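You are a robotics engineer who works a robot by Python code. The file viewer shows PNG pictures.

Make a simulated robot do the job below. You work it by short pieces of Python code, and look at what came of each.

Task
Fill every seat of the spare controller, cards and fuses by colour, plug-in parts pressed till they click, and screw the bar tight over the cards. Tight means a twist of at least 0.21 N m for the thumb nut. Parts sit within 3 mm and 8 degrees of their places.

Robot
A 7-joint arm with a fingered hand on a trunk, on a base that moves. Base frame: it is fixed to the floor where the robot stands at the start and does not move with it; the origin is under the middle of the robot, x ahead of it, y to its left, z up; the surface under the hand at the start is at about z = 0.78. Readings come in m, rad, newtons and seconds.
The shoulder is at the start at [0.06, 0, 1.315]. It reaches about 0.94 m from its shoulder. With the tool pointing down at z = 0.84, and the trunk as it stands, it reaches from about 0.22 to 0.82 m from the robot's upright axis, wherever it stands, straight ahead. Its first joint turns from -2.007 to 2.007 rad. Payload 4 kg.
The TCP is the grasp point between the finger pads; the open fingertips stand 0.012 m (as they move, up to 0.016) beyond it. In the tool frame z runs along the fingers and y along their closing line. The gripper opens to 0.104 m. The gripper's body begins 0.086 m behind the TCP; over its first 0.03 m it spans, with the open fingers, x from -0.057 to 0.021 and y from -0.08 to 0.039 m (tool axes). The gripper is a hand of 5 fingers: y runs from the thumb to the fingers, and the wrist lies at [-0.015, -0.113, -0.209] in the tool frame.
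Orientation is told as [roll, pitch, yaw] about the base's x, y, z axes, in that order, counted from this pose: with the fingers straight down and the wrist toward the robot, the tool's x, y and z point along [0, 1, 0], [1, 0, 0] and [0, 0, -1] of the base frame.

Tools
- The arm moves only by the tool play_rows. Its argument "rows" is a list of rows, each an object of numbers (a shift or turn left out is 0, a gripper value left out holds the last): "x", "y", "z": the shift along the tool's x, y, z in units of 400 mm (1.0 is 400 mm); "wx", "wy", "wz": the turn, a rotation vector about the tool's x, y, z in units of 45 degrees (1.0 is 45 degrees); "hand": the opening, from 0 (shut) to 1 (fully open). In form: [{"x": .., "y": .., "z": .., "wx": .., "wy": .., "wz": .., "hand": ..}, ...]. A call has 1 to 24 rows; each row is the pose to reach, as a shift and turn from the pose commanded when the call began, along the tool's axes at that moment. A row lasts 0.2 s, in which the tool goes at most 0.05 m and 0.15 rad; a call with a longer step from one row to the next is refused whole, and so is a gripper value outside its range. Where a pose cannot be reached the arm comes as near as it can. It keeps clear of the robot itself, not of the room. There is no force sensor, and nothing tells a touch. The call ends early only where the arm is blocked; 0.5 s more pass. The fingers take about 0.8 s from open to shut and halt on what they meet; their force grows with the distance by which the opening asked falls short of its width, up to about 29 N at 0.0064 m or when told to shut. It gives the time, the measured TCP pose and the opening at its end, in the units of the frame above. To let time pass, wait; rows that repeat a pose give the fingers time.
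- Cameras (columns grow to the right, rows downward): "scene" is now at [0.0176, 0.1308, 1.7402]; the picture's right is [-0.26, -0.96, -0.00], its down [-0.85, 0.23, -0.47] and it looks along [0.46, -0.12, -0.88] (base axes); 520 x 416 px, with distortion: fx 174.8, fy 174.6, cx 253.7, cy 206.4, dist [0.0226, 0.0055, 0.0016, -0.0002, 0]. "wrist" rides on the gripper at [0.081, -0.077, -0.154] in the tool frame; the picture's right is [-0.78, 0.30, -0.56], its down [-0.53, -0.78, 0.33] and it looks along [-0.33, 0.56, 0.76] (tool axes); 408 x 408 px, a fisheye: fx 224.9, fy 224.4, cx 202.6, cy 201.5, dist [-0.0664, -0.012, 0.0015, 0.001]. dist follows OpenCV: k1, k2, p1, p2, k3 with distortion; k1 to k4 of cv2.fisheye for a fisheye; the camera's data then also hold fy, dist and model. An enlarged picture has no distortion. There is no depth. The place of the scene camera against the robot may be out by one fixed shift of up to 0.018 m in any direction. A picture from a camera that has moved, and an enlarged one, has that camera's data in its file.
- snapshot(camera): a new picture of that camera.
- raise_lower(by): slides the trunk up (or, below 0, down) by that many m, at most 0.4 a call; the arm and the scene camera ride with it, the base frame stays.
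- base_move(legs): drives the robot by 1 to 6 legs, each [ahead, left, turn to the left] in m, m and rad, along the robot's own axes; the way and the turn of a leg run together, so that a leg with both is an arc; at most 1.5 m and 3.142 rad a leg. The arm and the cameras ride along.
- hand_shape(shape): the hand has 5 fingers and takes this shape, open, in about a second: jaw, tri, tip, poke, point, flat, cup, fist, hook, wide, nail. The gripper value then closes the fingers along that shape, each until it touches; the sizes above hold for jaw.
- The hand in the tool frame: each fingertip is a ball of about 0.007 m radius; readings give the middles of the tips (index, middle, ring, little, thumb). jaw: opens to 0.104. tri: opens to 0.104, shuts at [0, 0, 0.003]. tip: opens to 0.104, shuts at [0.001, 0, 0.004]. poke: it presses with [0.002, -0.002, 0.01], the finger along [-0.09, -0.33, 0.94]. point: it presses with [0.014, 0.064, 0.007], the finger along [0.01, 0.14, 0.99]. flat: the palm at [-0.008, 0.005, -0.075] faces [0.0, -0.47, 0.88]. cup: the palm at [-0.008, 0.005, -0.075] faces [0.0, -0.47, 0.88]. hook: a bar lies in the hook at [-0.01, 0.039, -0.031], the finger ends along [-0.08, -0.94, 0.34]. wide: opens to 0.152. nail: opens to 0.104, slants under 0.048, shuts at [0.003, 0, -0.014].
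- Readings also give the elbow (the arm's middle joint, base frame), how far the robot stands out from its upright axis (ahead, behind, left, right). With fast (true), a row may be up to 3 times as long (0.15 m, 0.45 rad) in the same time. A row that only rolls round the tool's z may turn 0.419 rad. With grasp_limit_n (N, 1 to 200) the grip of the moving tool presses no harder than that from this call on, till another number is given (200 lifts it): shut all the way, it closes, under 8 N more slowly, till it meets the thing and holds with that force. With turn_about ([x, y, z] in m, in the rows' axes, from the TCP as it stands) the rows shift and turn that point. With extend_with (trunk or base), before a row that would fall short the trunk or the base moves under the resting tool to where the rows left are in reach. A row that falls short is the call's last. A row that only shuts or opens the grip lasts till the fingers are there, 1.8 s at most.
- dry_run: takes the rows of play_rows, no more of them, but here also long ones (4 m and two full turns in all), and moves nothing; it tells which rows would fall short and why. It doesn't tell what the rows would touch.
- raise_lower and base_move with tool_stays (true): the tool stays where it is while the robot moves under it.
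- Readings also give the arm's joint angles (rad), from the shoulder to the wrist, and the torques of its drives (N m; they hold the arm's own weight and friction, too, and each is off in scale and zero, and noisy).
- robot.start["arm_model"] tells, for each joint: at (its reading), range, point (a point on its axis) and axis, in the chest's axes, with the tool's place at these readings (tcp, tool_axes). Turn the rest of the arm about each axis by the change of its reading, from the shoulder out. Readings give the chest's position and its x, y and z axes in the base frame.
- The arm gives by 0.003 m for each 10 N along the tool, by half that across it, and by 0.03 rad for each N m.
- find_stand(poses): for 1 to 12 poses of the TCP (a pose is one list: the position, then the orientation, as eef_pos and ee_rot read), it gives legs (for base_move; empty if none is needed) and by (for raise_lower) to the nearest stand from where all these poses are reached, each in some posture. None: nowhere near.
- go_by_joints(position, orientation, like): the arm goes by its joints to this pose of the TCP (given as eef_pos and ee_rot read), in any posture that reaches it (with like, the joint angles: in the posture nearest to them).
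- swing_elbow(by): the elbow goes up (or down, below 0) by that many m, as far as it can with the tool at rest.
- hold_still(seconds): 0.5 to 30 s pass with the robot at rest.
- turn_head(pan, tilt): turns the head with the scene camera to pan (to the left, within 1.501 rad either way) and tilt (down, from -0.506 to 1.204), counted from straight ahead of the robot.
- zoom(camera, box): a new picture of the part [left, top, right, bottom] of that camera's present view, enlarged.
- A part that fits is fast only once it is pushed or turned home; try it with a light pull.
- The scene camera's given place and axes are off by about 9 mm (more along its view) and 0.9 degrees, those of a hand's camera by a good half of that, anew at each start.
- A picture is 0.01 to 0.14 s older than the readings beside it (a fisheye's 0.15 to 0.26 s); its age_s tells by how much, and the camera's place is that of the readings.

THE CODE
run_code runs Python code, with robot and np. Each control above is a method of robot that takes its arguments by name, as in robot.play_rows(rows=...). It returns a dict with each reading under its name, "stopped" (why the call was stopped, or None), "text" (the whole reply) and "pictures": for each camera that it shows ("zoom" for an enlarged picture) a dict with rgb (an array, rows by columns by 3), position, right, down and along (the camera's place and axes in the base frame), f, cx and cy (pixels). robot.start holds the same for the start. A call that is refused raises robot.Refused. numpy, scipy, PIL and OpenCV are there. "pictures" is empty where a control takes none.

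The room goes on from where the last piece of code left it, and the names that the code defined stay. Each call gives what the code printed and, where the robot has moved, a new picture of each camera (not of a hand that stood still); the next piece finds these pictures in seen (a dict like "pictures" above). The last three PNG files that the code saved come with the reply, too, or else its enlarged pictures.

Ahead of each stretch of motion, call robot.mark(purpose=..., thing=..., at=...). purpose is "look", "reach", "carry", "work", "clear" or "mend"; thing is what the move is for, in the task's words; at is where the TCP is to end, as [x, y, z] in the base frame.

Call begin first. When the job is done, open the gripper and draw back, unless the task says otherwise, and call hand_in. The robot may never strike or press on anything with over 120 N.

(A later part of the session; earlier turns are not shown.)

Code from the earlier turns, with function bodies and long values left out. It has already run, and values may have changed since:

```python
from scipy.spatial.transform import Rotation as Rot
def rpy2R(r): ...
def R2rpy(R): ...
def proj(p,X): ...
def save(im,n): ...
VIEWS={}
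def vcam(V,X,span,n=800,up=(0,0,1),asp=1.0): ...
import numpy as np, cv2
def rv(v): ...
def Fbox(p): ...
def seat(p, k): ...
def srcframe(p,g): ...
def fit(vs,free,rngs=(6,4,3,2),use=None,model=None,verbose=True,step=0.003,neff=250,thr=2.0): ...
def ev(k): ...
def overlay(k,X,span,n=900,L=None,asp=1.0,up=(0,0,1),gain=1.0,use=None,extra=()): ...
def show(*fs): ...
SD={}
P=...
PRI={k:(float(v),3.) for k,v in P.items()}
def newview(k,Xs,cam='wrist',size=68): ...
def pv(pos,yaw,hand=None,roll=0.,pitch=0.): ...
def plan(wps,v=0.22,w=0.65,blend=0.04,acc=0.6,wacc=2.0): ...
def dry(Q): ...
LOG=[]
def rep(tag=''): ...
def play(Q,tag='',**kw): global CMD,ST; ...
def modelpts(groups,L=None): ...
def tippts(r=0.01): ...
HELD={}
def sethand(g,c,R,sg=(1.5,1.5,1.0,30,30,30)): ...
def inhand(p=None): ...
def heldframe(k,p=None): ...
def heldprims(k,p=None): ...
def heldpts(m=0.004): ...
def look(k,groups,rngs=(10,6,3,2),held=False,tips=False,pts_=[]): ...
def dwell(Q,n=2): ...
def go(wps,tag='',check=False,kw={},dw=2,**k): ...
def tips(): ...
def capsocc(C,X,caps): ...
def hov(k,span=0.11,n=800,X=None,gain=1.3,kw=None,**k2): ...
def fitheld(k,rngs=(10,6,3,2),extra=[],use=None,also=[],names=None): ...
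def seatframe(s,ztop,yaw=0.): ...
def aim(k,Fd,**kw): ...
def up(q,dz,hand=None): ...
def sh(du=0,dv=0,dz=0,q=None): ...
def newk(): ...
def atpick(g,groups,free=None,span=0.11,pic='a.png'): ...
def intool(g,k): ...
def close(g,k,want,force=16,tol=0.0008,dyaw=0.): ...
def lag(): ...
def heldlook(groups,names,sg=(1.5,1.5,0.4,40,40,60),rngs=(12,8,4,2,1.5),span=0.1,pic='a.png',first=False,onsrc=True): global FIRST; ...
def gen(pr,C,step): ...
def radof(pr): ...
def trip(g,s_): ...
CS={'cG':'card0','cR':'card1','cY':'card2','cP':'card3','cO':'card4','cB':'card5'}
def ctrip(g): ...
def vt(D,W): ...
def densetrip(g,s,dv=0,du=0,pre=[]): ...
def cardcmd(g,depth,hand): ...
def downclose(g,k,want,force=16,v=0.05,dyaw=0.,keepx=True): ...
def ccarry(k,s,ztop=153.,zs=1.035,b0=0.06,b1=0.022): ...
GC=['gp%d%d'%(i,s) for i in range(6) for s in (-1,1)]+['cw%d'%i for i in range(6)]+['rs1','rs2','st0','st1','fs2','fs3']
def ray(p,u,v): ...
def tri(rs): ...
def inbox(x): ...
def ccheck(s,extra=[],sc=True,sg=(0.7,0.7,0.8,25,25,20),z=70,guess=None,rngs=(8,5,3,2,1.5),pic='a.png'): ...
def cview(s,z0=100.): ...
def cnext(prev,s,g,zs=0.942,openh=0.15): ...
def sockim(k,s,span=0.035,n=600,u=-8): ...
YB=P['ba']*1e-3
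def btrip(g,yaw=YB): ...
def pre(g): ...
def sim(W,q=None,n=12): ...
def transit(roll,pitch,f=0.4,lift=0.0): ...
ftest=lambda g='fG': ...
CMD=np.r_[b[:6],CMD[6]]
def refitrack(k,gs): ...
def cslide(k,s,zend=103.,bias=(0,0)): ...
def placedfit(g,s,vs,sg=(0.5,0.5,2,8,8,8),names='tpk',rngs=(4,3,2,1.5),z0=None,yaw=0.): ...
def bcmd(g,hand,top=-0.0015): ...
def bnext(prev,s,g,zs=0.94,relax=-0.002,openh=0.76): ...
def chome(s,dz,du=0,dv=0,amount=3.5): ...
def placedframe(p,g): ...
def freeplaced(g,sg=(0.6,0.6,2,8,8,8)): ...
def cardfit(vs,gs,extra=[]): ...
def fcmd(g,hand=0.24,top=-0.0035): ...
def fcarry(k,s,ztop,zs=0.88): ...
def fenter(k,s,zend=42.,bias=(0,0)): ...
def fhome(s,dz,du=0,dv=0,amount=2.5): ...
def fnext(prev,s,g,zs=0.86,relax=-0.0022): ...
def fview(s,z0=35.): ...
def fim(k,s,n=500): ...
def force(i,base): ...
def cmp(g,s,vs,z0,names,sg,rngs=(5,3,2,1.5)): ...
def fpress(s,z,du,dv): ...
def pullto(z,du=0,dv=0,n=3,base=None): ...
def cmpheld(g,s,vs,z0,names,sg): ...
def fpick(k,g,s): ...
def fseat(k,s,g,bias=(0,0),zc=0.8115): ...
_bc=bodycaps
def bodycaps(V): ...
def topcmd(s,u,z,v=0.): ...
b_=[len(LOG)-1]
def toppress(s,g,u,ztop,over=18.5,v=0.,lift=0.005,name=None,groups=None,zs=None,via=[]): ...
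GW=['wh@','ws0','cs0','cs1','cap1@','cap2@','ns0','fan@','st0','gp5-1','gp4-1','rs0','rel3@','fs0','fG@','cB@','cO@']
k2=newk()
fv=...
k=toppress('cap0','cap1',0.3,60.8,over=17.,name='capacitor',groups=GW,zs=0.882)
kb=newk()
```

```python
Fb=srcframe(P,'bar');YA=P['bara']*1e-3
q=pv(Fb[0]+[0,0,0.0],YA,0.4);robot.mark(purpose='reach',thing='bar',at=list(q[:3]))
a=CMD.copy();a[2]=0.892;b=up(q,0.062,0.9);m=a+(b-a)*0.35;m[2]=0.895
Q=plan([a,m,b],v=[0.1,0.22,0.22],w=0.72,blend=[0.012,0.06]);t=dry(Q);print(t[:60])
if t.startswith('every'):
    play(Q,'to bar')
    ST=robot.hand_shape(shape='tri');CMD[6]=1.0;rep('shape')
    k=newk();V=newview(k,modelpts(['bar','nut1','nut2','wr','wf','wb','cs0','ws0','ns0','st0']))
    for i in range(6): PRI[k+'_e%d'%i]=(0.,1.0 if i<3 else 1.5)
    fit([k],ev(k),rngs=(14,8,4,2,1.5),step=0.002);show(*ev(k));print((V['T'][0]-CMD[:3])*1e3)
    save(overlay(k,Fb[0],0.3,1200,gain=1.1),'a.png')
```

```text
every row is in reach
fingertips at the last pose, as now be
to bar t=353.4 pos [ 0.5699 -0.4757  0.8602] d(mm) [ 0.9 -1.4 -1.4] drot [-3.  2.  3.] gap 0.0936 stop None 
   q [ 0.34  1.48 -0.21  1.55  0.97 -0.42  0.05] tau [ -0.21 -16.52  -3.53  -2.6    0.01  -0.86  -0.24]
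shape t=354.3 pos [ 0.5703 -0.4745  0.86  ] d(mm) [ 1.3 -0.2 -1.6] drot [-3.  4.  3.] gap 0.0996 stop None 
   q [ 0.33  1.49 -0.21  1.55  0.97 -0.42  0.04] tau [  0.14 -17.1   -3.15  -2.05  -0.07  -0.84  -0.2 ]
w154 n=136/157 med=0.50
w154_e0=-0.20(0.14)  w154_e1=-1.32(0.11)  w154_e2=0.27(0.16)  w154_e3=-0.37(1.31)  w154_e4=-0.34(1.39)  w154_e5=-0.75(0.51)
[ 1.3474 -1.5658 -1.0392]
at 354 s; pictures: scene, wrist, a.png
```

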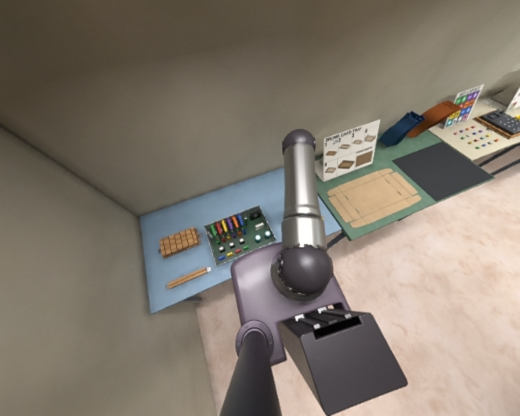

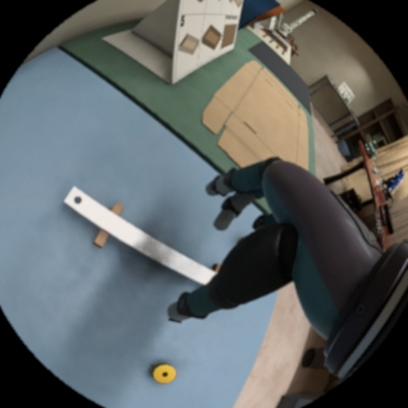

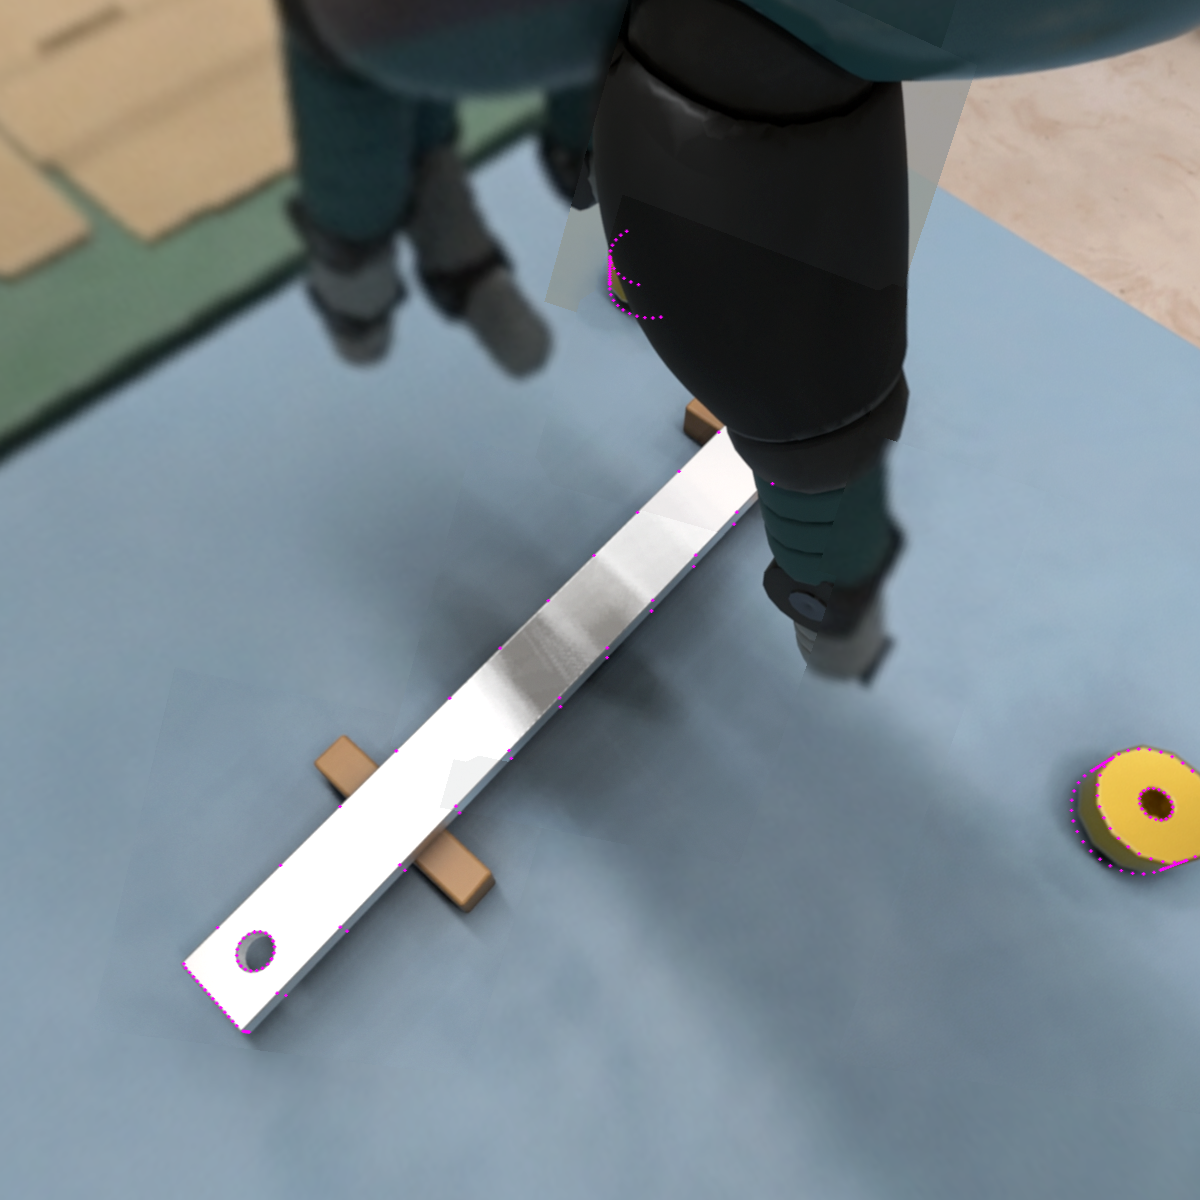

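```python
_gen2=gen
def isbar(pr):
    g=pr.g.rstrip('@')
    if g=='held': g=HELD['g']
    return g=='bar' and pr.t=='b'
def gen(pr,C,step):
    if not isbar(pr): return _gen2(pr,C,step)
    loc=[];tan=[];h=pr.h
    for ax,n in ((0,8),(1,90),(2,3)):
        o=[i for i in range(3) if i!=ax];ts=((np.arange(n)+0.5)/n*2-1)*max(1-0.0008/h[ax],0.3)
        for s1 in (-1,1):
            for s2 in (-1,1):
                l=np.zeros((n,3));l[:,ax]=ts;l[:,o[0]]=s1;l[:,o[1]]=s2;loc.append(l);tan.append(np.tile(pr.R[:,ax],(n,1)))
    return np.concatenate(loc),np.concatenate(tan)
bv=[j for j,V in VIEWS.items() if V['cam']=='wrist' and j in ('w0','w1','w2','w3','w4','w25','w26','w32','w33','w45','w54','w55','w60','w61','w153','w154')]
for f,s_ in (('bar_h',1.5),('bar_top',1.5),('bar_u',1),('bar_v',2),('bar_hv',1),('bar_hr',0.5),('barx',1.5),('bary',1.5),('bara',6),('nut1x',1.5),('nut1y',1.5),('nut2x',1.5),('nut2y',1.5),('nut_h',1),('nut_r',0.7),('nut_hr',0.5)): PRI[f]=(P[f],s_)
fr=['bar_h','bar_top','bar_u','bar_v','bar_hv','bar_hr','barx','bary','bara','nut1x','nut1y','nut2x','nut2y','nut_h','nut_r','nut_hr']
fit(bv,fr+sum([ev(j) for j in bv],[]),rngs=(3,2,1.5),neff=1000,step=0.002,use=lambda pr:pr.g[-1]!='@');show(*fr);show(*ev(k))
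Fb=srcframe(P,'bar')
save(np.hstack([overlay(k,Fb[0]+Fb[1]@[0,0.1,0],0.06,750,gain=0.8),overlay('w153',Fb[0]+Fb[1]@[0,-0.095,0],0.07,750,gain=1.0)]),'a.png')
save(np.hstack([overlay(k,srcframe(P,'nut1')[0],0.05,600,gain=1.2,L=[]),overlay('w153',srcframe(P,'nut1')[0],0.05,600,gain=1.2)]),'b.png')
```

```text
w0 n=3017/3110 med=0.29 w1 n=1523/1559 med=0.24 w3 n=2077/2117 med=0.27 w4 n=1553/1584 med=0.35 w25 n=225/238 med=0.25 w26 n=118/133 med=0.22 w32 n=249/257 med=0.27 w33 n=127/132 med=0.27 w45 n=552/590 med=0.25 w54 n=1102/1137 med=0.46 w55 n=602/611 med=0.51 w60 n=117/119 med=0.23 w153 n=369/375 med=0.29 w154 n=306/329 med=0.29
bar_h=5.91(0.09)  bar_top=17.35(0.12)  bar_u=19.55(0.04)  bar_v=243.46(0.13)  bar_hv=109.95(0.08)  bar_hr=3.99(0.04)  barx=569.06(0.06)  bary=-474.39(0.06)  bara=-1354.50(0.40)  nut1x=496.18(0.06)  nut1y=-358.08(0.06)  nut2x=483.06(0.11)  nut2y=-564.08(0.15)  nut_h=13.41(0.15)  nut_r=13.16(0.03)  nut_hr=3.66(0.06)
w154_e0=-0.26(0.14)  w154_e1=-1.25(0.11)  w154_e2=0.42(0.19)  w154_e3=-1.33(1.24)  w154_e4=-0.46(1.32)  w154_e5=-0.93(0.51)
at 354 s; pictures: a.png, b.png
```

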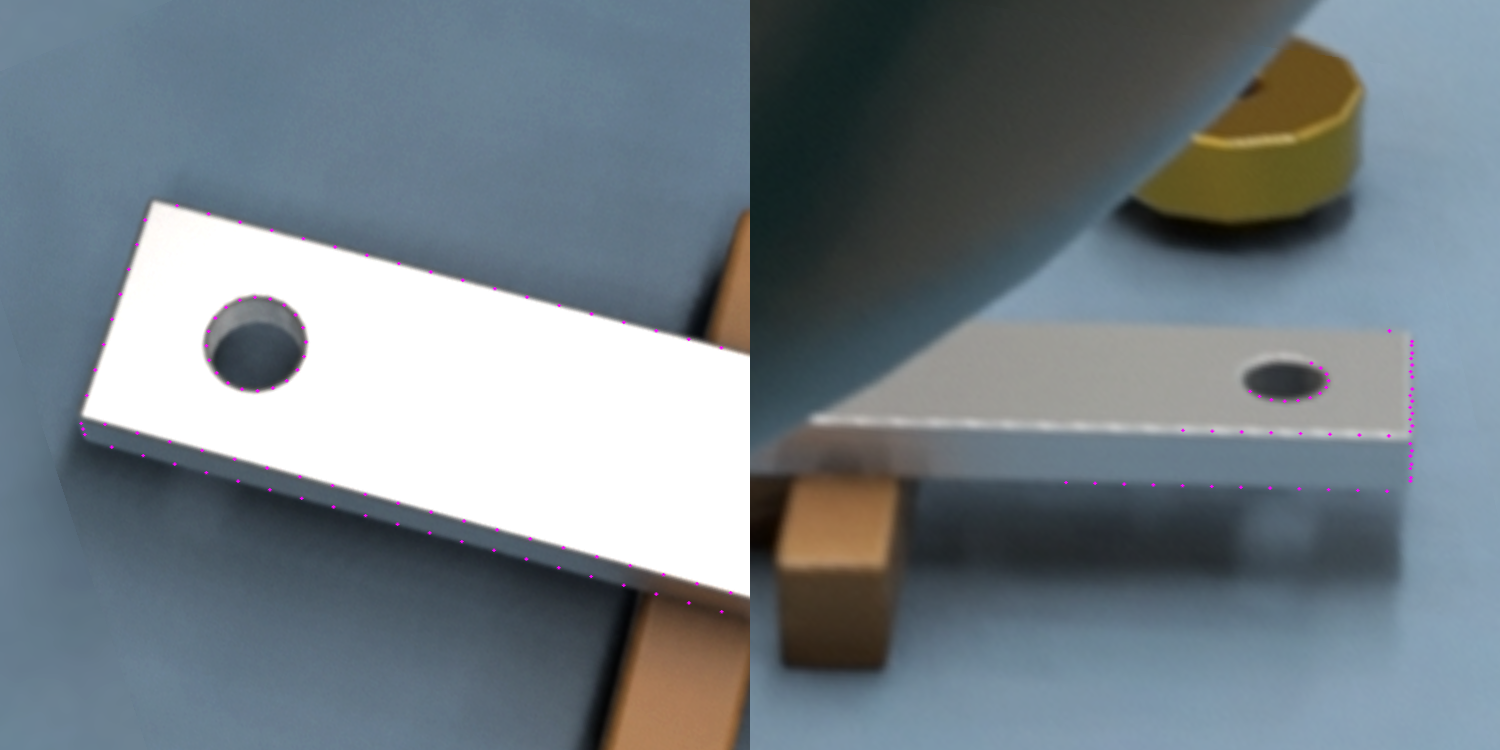

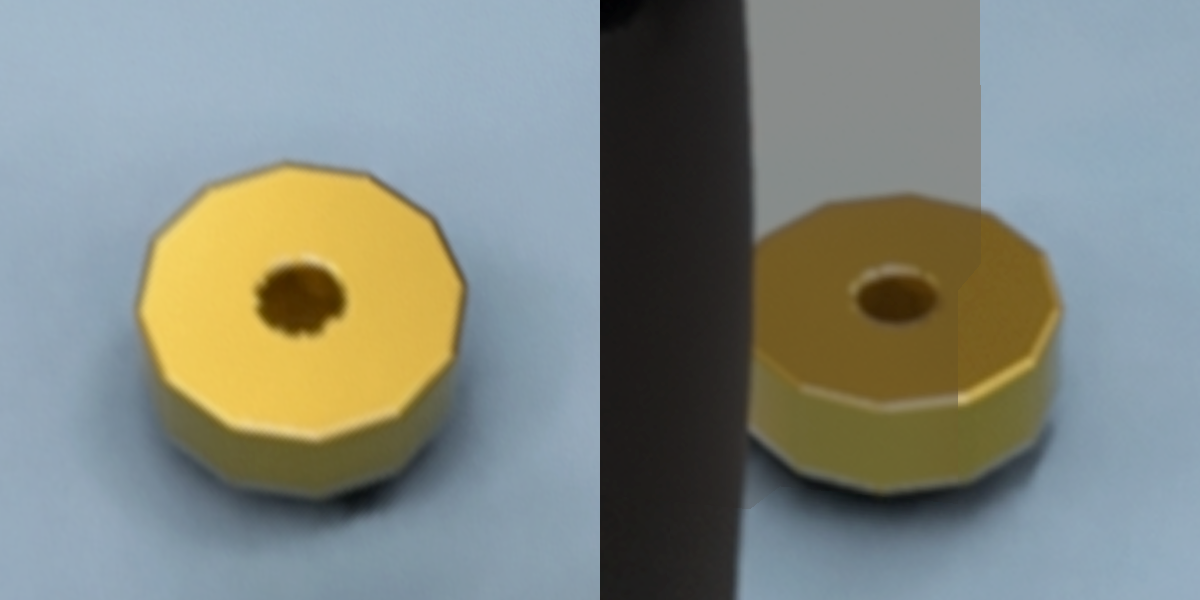

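```python
d=intool('bar',k)-np.array([-0.0003,-0.0006,0.0003]);q=CMD.copy();q[:3]+=VIEWS[k]['T'][1]@d;q[6]=0.33;q[2]-=0.0005
q[5]+=P['bara']*1e-3-R2rpy(VIEWS[k]['T'][1])[2]
m=up(q,0.018,0.36)
go([m,q],'down',v=[0.1,0.06],blend=0.008,dw=3);tips()
k=atpick('bar',['nut1','nut2'],span=0.12);T,Rt=VIEWS[k]['T'];print(np.round(R2rpy(Rt),4))
```

```text
down t=356.6 pos [ 0.5686 -0.4745  0.8021] d(mm) [ 0.4 -1.1  1.9] drot [-3.  4.  5.] gap 0.0356 stop None 
   q [ 0.34  1.66 -0.2   1.39  1.   -0.43  0.04] tau [ -0.11 -16.43  -3.    -2.44   0.01  -0.82  -0.22]
   tips [[9.9, 23.9, 3.6], [-9.5, 24.5, 4.0], [0.0, -25.9, 3.8]] gap 0.0356 t 356.6
w155 n=251/257 med=0.33
w155_e0=0.07(0.08)  w155_e1=-0.84(0.05)  w155_e2=-0.64(0.11)  w155_e3=-0.68(1.22)  w155_e4=-0.64(1.13)  w155_e5=0.03(0.45)
w155 part top in tool [ 0.1 -0.7  1.6] yaw err 0.003 true-cmd [ 1.  -1.7  0.9]
[-0.0039 -0.0022 -1.352 ]
at 357 s; pictures: scene, wrist, a.png
```

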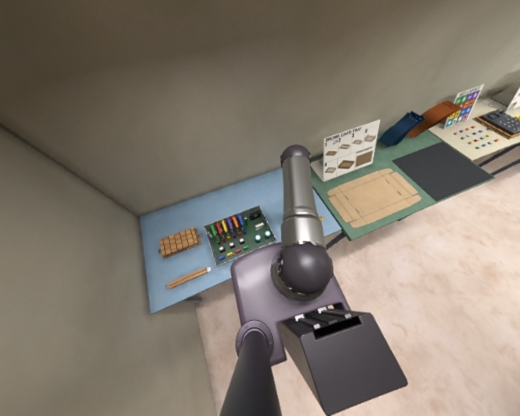

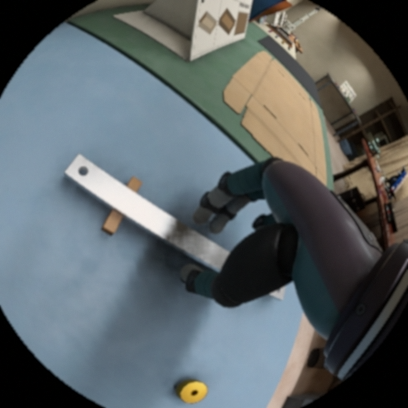

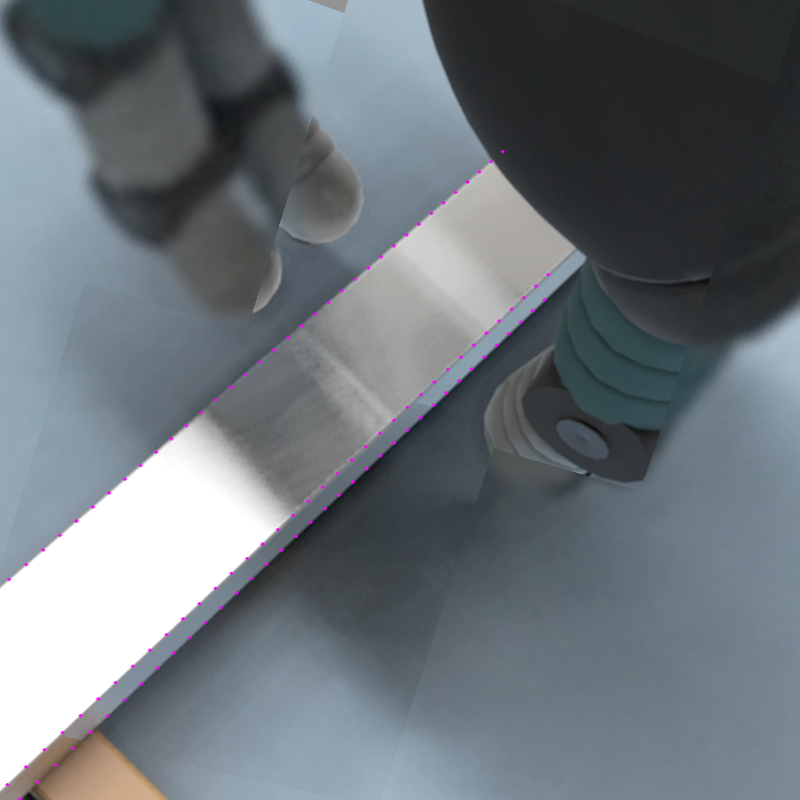

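```python
close('bar',k,(0.1,-0.7,0.0),force=14,tol=0.0005)
k=heldlook(['nut1'],['b','h1','h-1'],sg=(1,1,0.7,30,10,20),span=0.12,pic=None)
T,Rt=VIEWS[k]['T'];c,R=heldframe(k);print('moved',np.round((c-srcframe(P,'bar')[0])*1e3,2),np.round(Rot.from_matrix(srcframe(P,'bar')[1].T@R).as_rotvec()*1e3,1))
save(np.hstack([hov(k,0.07,750,X=T,gain=1.2),hov(k,0.28,750,X=T,gain=1.0)]),'a.png')
```

```text
shift [0.  0.  1.6]
grip t=358.4 pos [ 0.5693 -0.4735  0.7988] d(mm) [ 1.1 -0.1  0.3] drot [-3.  4.  5.] gap 0.0152 stop None 
   q [ 0.34  1.66 -0.2   1.38  1.   -0.43  0.04] tau [  0.09 -17.4   -3.23  -1.93  -0.04  -0.84  -0.21]
   tips [[8.5, 13.4, 4.3], [-7.5, 13.2, 3.7], [1.1, -17.1, 3.4]] gap 0.0152 t 358.4
w156 n=58/59 med=0.87
w156_e0=0.28(0.41)  w156_e1=-0.69(0.15)  w156_e2=-0.13(0.47)  w156_e3=-0.08(1.46)  w156_e4=-0.26(1.47)  w156_e5=0.07(1.46)
w156 n=164/165 med=0.21
h_0=0.55(0.14)  h_1=-2.39(0.23)  h_2=0.15(0.46)  h_3=20.13(7.12)  h_4=2.43(5.49)  h_5=31.39(2.76)
w156 inhand [-0.4 -1.9 -0.3]
moved [ 0.    2.4  -0.16] [  2.4  20.  -31.5]
at 358 s; pictures: scene, wrist, a.png
```

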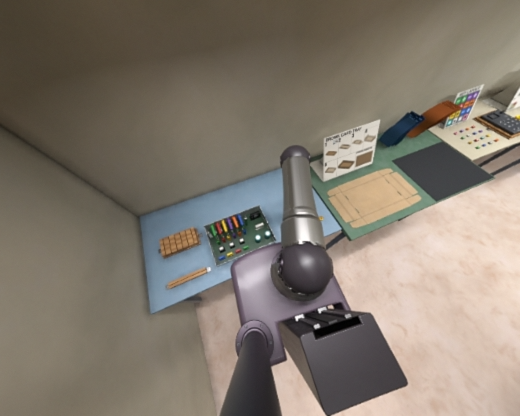

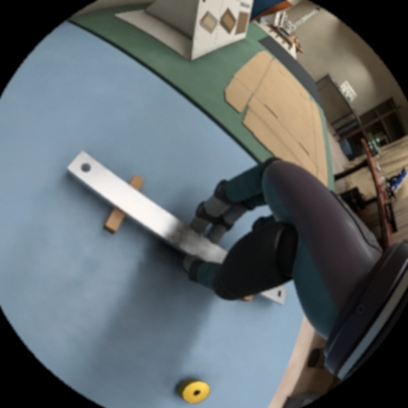

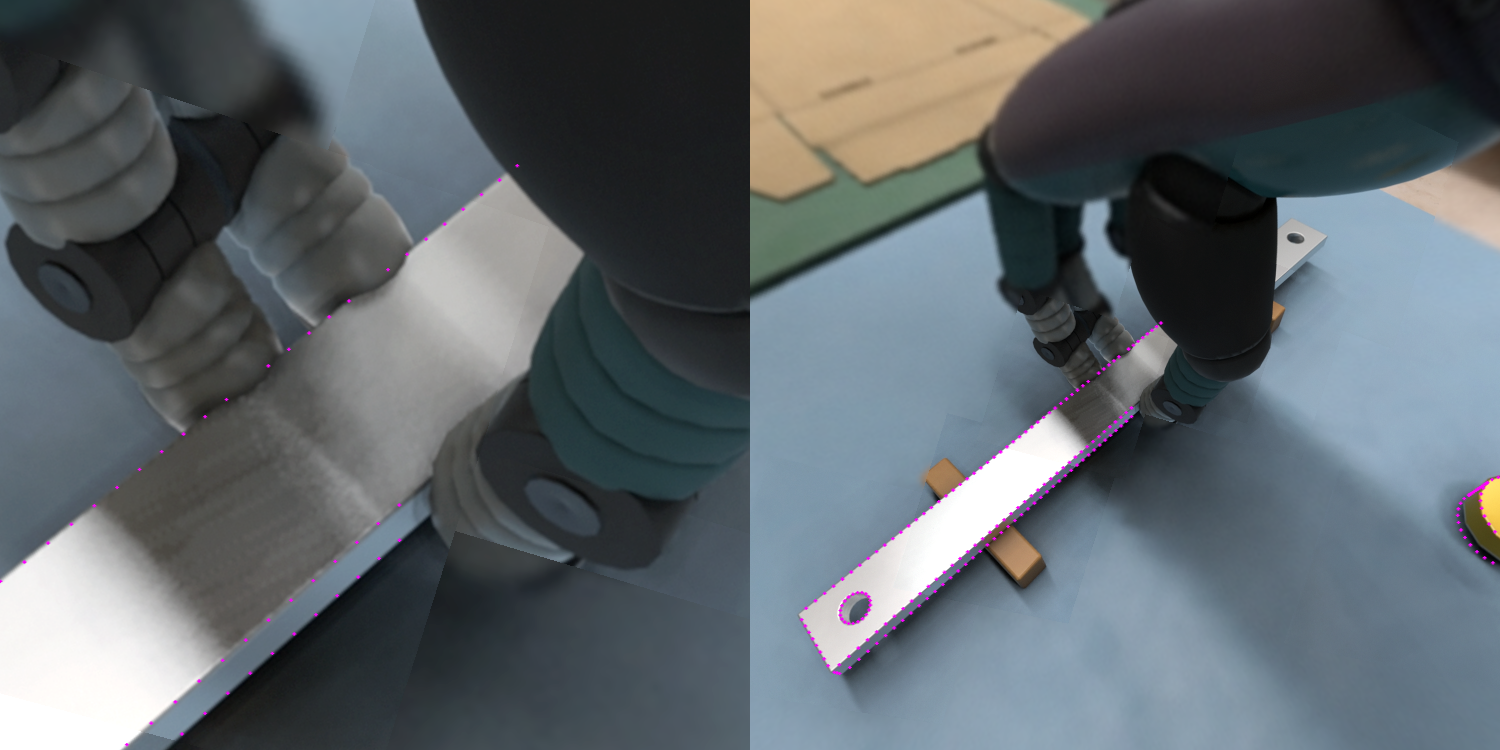

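```python
def bodycaps(V):
    if V.get('nomask'): return []
    c=_bc(V)
    if V.get('thin') and V['cam']=='wrist':
        T,Rt=V['T'];W=lambda q:T+Rt@np.array(q);c=c[:-2]+[(c[-2][0],c[-2][1],0.013,0.020),(W([-0.005,0.02,-0.095]),W([-0.012,-0.06,-0.16]),0.026,0.034)]
    return c
BN=['b','h1','h-1']
def barlook(groups=[],sg=(1,1,0.7,30,15,20),rngs=(14,8,4,2,1.5)):
    k=newk();V=newview(k,modelpts(groups)+heldpts()+tippts());V['thin']=True;V['extra']=heldprims(k)
    for i in range(6): PRI[k+'_e%d'%i]=(0.,0.8 if i<3 else 1.5)
    if groups: fit([k],ev(k),rngs=(8,5,3,2));show(*ev(k))
    c_,R_=inhand();sethand('bar',c_,R_,sg=sg);fitheld(k,rngs=rngs,names=BN)
    print('inhand',np.round(inhand()[0]*1e3,1),np.round(Rot.from_matrix(inhand()[1]@np.array([[0,1,0],[1,0,0],[0,0,-1.]]).T).as_rotvec()*1e3,1),'true-cmd',np.round((V['T'][0]-CMD[:3])*1e3,1))
    return k
robot.mark(purpose='carry',thing='bar',at=list(Fbox(P)[0]+[0,0,0.108]))
go([up(CMD,0.006),up(CMD,0.04)],'lift',v=[0.03,0.09],blend=0.002);tips()
k=barlook(['nut1'])
save(hov(k,0.28,900,X=VIEWS[k]['T'][0],gain=1.0),'a.png')
```

```text
lift t=359.7 pos [ 0.5677 -0.4715  0.8381] d(mm) [-0.5  1.9 -0.4] drot [-3.  4.  5.] gap 0.0143 stop None 
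   q [ 0.33  1.55 -0.2   1.5   0.97 -0.43  0.06] tau [  0.   -17.61  -3.5   -1.86   0.03  -0.78  -0.25]
   tips [[7.2, 13.0, 3.9], [-7.5, 13.2, 3.7], [0.4, -17.2, 2.7]] gap 0.0143 t 359.7
w157 n=56/64 med=0.62
w157_e0=0.86(0.40)  w157_e1=-0.79(0.17)  w157_e2=-0.77(0.55)  w157_e3=-0.43(1.47)  w157_e4=-0.48(1.47)  w157_e5=-0.14(1.46)
w157 n=162/166 med=0.13
h_0=0.28(0.15)  h_1=-0.04(0.24)  h_2=-0.27(0.47)  h_3=6.82(7.33)  h_4=18.96(6.22)  h_5=-1.38(3.14)
inhand [-0.2 -1.9 -0.6] [28.9 27.1 33.7] true-cmd [ 0.5  1.1 -0.9]
at 360 s; pictures: scene, wrist, a.png
```

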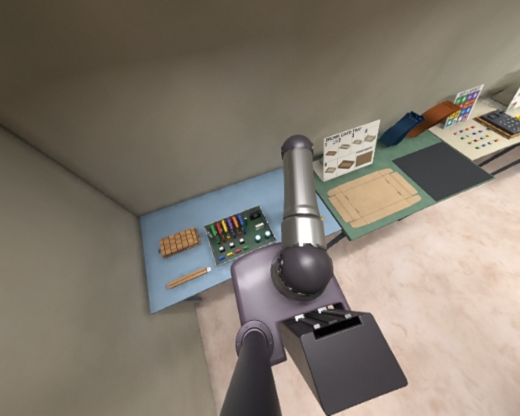

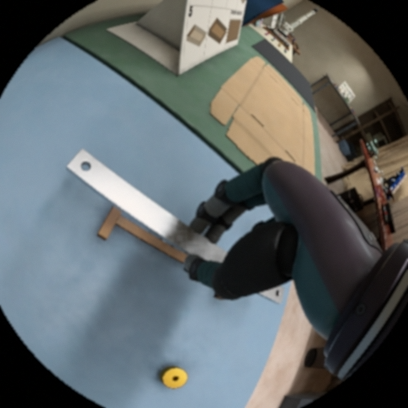

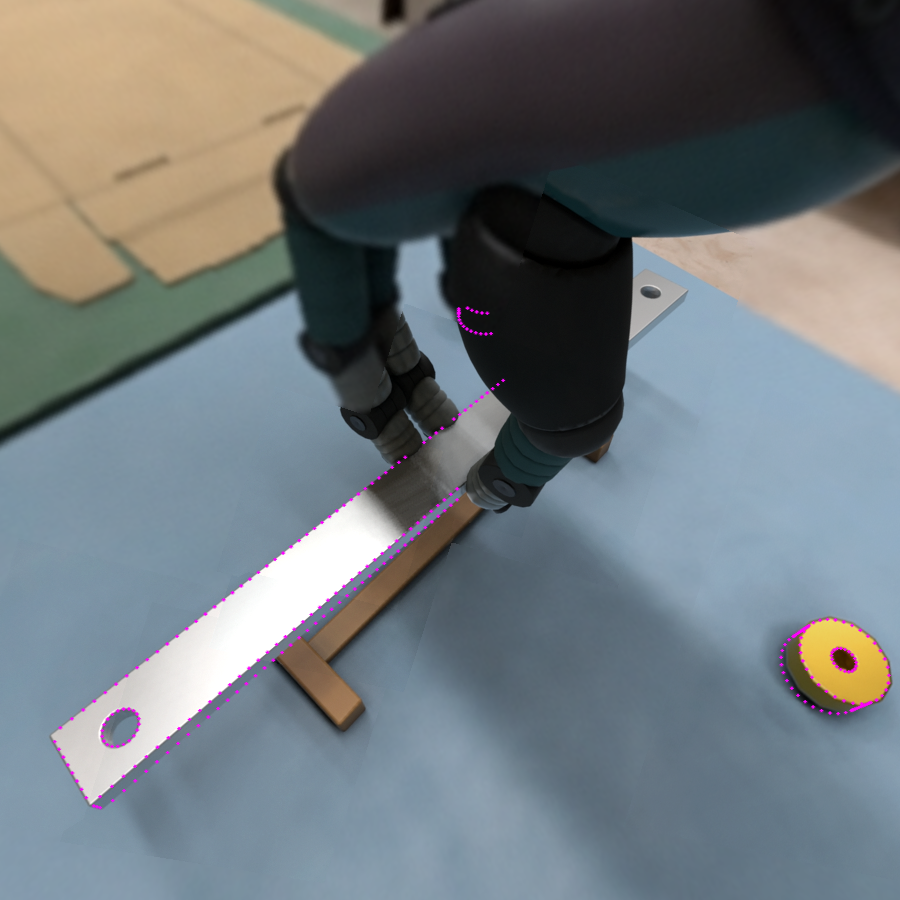

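```python
class CL(list): pass
_co=capsocc
def bodycaps(V):
    if V.get('nomask'): return []
    c=CL(_bc(V));c.V=V;return c
def capsocc(C,X,caps):
    o=_co(C,X,caps);V=getattr(caps,'V',None)
    if V is not None and V.get('thin'):
        T,Rt=V['T'];x=(X-T)@Rt;o&=~((x[:,0]<-0.097)&(np.abs(x[:,1]+0.002)<0.022)&(np.abs(x[:,2]-0.008)<0.022))
    return o
c_,R_=inhand();sethand('bar',c_,R_,sg=(1,1,1,40,20,20));fitheld(k,rngs=(14,8,4,2,1.5),names=BN)
print('inhand',np.round(inhand()[0]*1e3,1),np.round(Rot.from_matrix(inhand()[1]@np.array([[0,1,0],[1,0,0],[0,0,-1.]]).T).as_rotvec()*1e3,1))
c,R=heldframe(k)
save(np.hstack([hov(k,0.05,520,X=c+R@[0,v_,0],gain=1.0) for v_ in (0.105,0.015,-0.105)]),'a.png')
```

```text
w157 n=211/218 med=0.16
h_0=-0.03(0.15)  h_1=0.01(0.14)  h_2=0.04(0.24)  h_3=0.25(7.40)  h_4=1.96(3.36)  h_5=-0.84(1.67)
inhand [-0.2 -1.9 -0.6] [29.2 29.  32.9]
at 360 s; pictures: a.png
```

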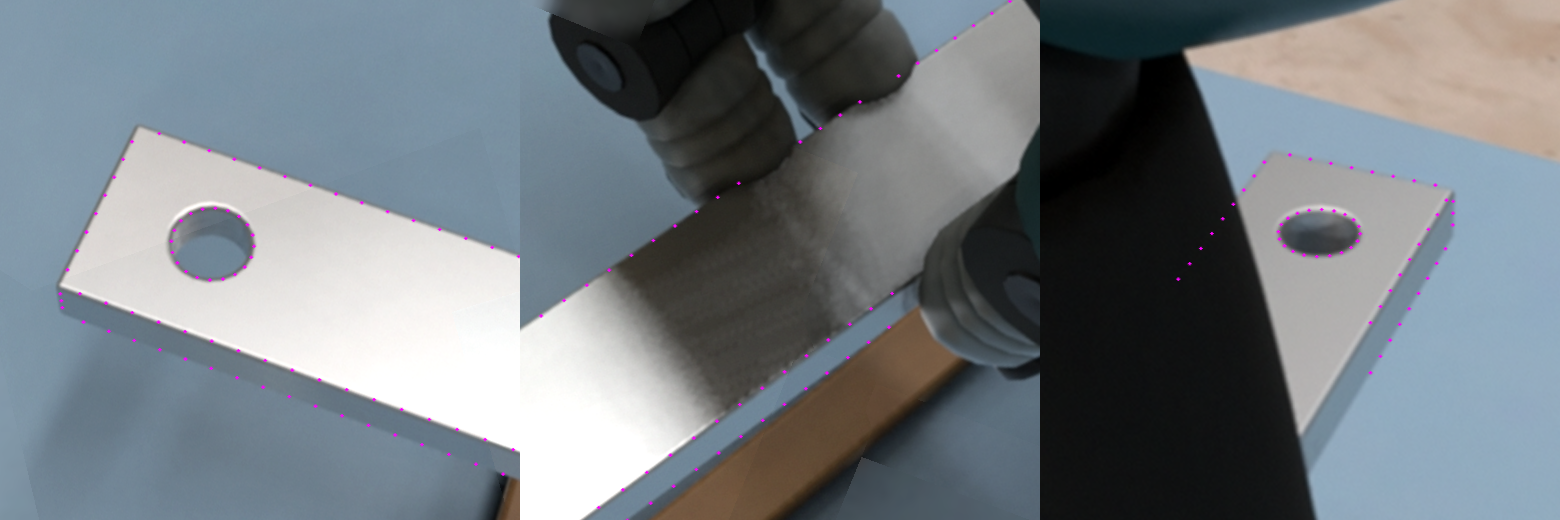

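```python
ims=[]
for j,s in (('w119','stud1'),('w119','stud0'),('w140','stud0'),('w151','stud0'),('w87','stud1'),('w153','stud0')):
    X=seatframe(s,114)[0]
    im=overlay(j,X,0.036,500,L=[],gain=1.2,extra=[seatframe(s,z)[0] for z in (101.5,124,126,128)]+[seatframe(s,101.5)[0]+7e-3*np.cross([0,0,1],(X-VIEWS[j]['C']))/np.linalg.norm((X-VIEWS[j]['C'])[:2])*sg_ for sg_ in (-1,1)])
    ims.append(im)
save(np.vstack([np.hstack(ims[:3]),np.hstack(ims[3:])]),'a.png')
```

```text
at 360 s; pictures: a.png
```

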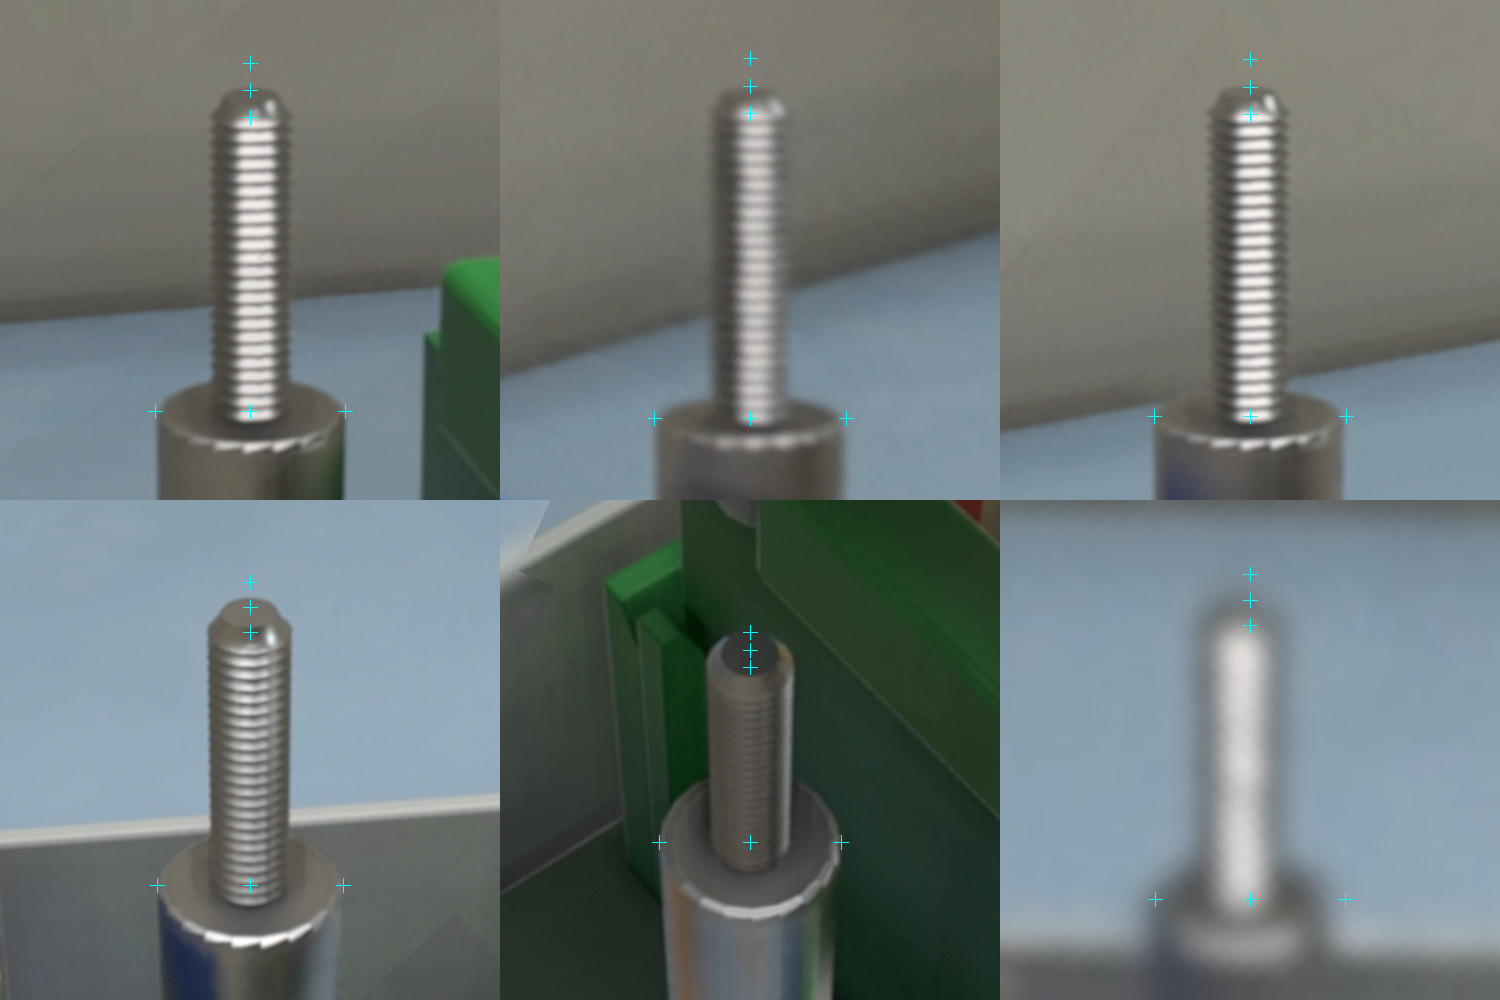

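```python
P['sp_h']=125.5;P['st_h']=101.4
def barframe(z): F=Fbox(P);return F[0]+[0,0,z*1e-3],F[1]
q=aim(k,barframe(136.),local=False,yref=YB);q[:3]+=[-0.0007,-0.0003,0.]
print(np.round(q,4))
a=CMD.copy();a[2]=0.955;b=q.copy();b[2]=0.952
Q=plan([a,b,q],v=[0.16,0.2,0.05],blend=[0.085,0.015],w=0.6);t=dry(Q);print(t[:80],len(Q))
# lowest bar point over the box along the path
c_,R_=inhand();worst=1
for r in Q:
    Rt=rpy2R(r[3:6])
    for v_ in np.linspace(-0.122,0.122,9):
        x=inbox(r[:3]+Rt@(c_+R_@[0,v_,-0.006]))
        if -180<x[0]<80 and -240<x[1]<140: worst=min(worst,(x[2]-(125.5 if x[1]>-130 else 62))*1e-3)
print('least clearance',worst)
if t.startswith('every') and worst>0.002:
    play(dwell(Q,3),'carry');tips()
    GB=GC+[g+'@' for g in CS]+['sp0','sp1','ws0','wh@','ns0']
    k=barlook(GB)
def barerr(k):
    c,R=heldframe(k);o=[]
    for s,sg_ in (('stud1',1),('stud0',-1)):
        x=inbox(c+R@[0,sg_*P['bar_hv']*1e-3,-P['bar_h']*1e-3]);u,v=seat(P,s);o.append(x-[u,v,0])
    print('left hole',np.round(o[0],2),'right hole',np.round(o[1],2),'rot',np.round(Rot.from_matrix(Fbox(P)[1].T@R).as_rotvec()*1e3,1));return o
barerr(k)
def barpic(k,z=122): save(np.hstack([hov(k,0.06,750,X=seatframe(s,z)[0],gain=1.1) for s in ('stud1','stud0')]),'a.png')
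barpic(k)
```

```text
[ 0.5556  0.0077  0.9317 -0.0295 -0.0287  0.1575  0.    ]
every row is in reach
fingertips at the last pose, as now bent (base frame): [[0 18
least clearance 0.0045000000000000005
carry t=364.8 pos [0.5566 0.0099 0.9312] d(mm) [ 1.   2.2 -0.5] drot [3. 4. 3.] gap 0.0136 stop None 
   q [-0.38  1.27  0.16  2.    0.41 -0.85 -0.19] tau [  0.41 -15.4    1.15  -0.05  -0.24  -0.96  -0.15]
   tips [[8.7, 12.9, 4.2], [-7.5, 13.2, 3.7], [0.4, -17.2, 2.7]] gap 0.0136 t 364.8
w158 n=1607/1759 med=0.57
w158_e0=1.09(0.11)  w158_e1=0.65(0.07)  w158_e2=-0.62(0.16)  w158_e3=0.78(0.60)  w158_e4=-0.25(0.98)  w158_e5=0.10(0.40)
w158 n=101/215 med=0.89
h_0=-1.15(0.23)  h_1=-0.17(0.21)  h_2=1.16(0.39)  h_3=-5.94(10.96)  h_4=18.91(5.09)  h_5=-26.26(2.40)
inhand [-1.5 -2.1  0.6] [24.  47.7  6.3] true-cmd [ 2.1  2.6 -1.4]
left hole [ -1.76   0.7  129.85] right hole [  5.02   1.08 125.33] rot [20.6 -2.5 30.8]
at 365 s; pictures: scene, wrist, a.png
```

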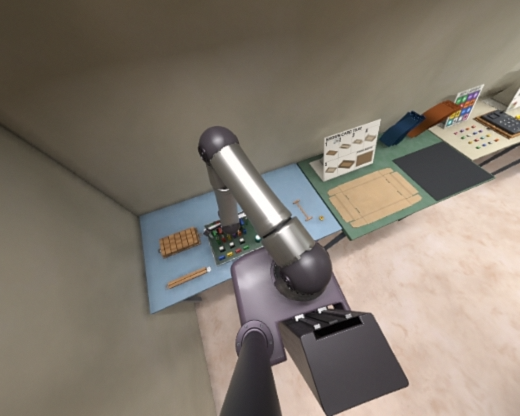

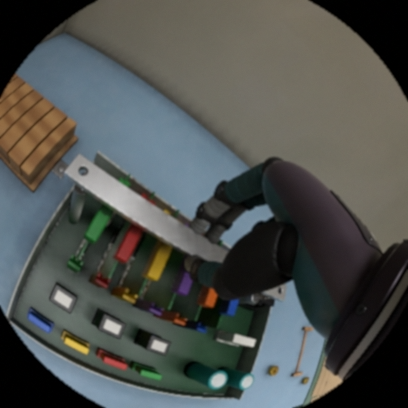

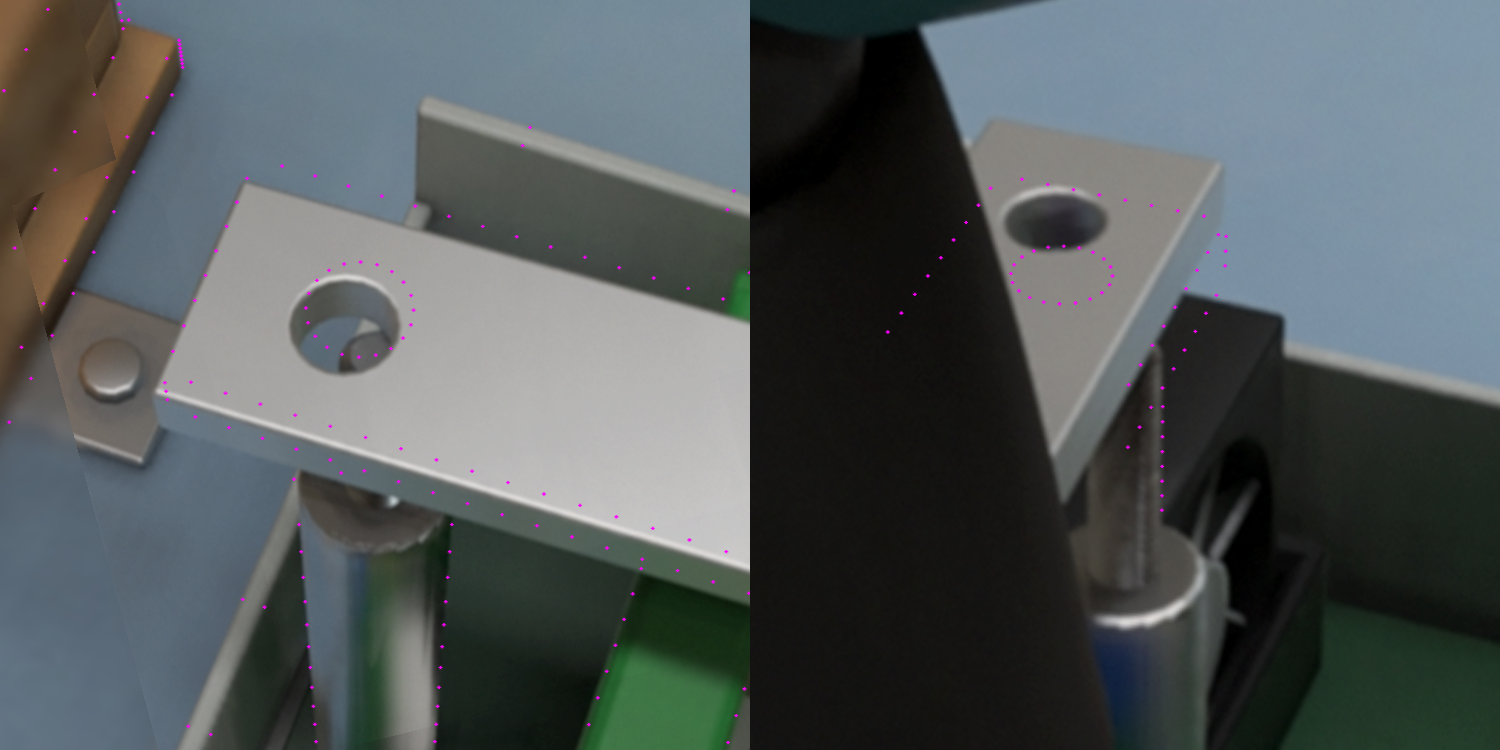

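```python
from scipy.optimize import least_squares
def barpnp(k,L,Rr,z=122):
    V=VIEWS[k];p1=vcam(V,seatframe('stud1',z)[0],0.06,750);p2=vcam(V,seatframe('stud0',z)[0],0.06,750)
    hv=P['bar_hv'];e=P['bar_v']/2;w=P['bar_u']/2
    ML=np.array([[0,hv,0],[w,e,0],[-w,e,0]])*1e-3;MR=np.array([[0,-hv,0],[w,-e,0],[-w,-e,0]])*1e-3
    T,Rt=V['T'];c0,R0=inhand()
    def res(x):
        c=T+Rt@(c0+x[:3]*1e-3);R=Rt@rv(x[3:]*1e-3)@R0
        return np.r_[(proj(p1,c+ML@R.T)-L).ravel()/2,(proj(p2,c+MR@R.T)-Rr).ravel()/2,x[:3]/2,x[3:]/50]
    r=least_squares(res,np.zeros(6));print(np.round(r.x,1),np.abs(r.fun[:12]).max()*2)
    sethand('bar',c0+r.x[:3]*1e-3,rv(r.x[3:]*1e-3)@R0,sg=(1,1,1,30,15,15))
barpnp(k,[(345,325),(245,182),(157,392)],[(306,220),(242,120),(472,165)])
fitheld(k,rngs=(4,2,1.5),names=BN)
print('inhand',np.round(inhand()[0]*1e3,1),np.round(Rot.from_matrix(inhand()[1]@np.array([[0,1,0],[1,0,0],[0,0,-1.]]).T).as_rotvec()*1e3,1))
barerr(k);barpic(k)
```

```text
[  1.1   0.2  -0.9   4.  -42.8  -0.5] 2.8594110117072375
w158 n=207/218 med=0.20
h_0=0.00(0.15)  h_1=-0.10(0.12)  h_2=-0.21(0.23)  h_3=1.76(7.12)  h_4=0.09(3.05)  h_5=-0.69(1.41)
inhand [-0.4 -2.  -0.5] [29.6  4.9  5.7]
left hole [ -1.77   1.57 126.27] right hole [  4.99   1.95 131.16] rot [-22.3   2.4  30.7]
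at 365 s; pictures: a.png
```

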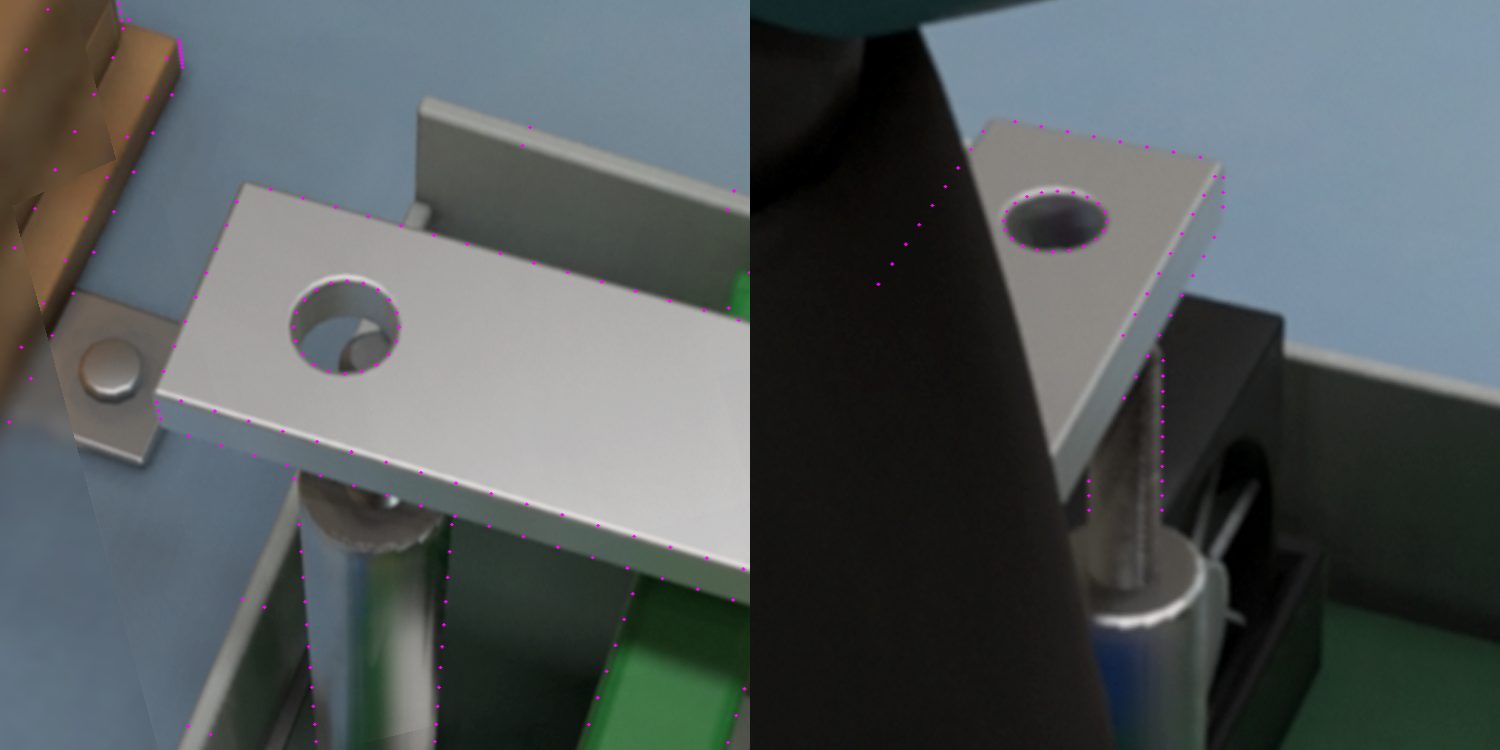

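```python
q=aim(k,barframe(134.3));q[:3]+=Fbox(P)[1]@[0.0003,0.0006,0]
go([q],'align',v=0.012,w=0.06,dw=3);tips()
k=barlook(GB,rngs=(10,6,3,2,1.5));barerr(k);barpic(k)
```

```text
align t=366.3 pos [0.557  0.0081 0.931 ] d(mm) [1.7 0.8 0.3] drot [-3.  1.  5.] gap 0.0137 stop None 
   q [-0.36  1.28  0.17  2.01  0.41 -0.87 -0.16] tau [ -0.19 -15.27   1.65  -0.03  -0.1   -0.97  -0.21]
   tips [[8.7, 12.9, 4.2], [-7.5, 13.2, 3.7], [0.4, -17.2, 2.7]] gap 0.0137 t 366.3
w159 n=1530/1681 med=0.58
w159_e0=-0.05(0.11)  w159_e1=-0.31(0.08)  w159_e2=-0.49(0.16)  w159_e3=0.07(0.77)  w159_e4=0.47(0.97)  w159_e5=0.15(0.44)
w159 n=209/217 med=0.13
h_0=0.28(0.14)  h_1=-0.04(0.12)  h_2=-0.03(0.22)  h_3=-5.43(7.00)  h_4=15.80(2.89)  h_5=-0.48(1.36)
inhand [-0.2 -2.1 -0.5] [24.2 20.7  5. ] true-cmd [ 1.5  0.2 -0.1]
left hole [ -0.02  -0.49 130.04] right hole [  0.55  -0.26 127.82] rot [10.1 -7.9  2.5]
at 366 s; pictures: scene, wrist, a.png
```

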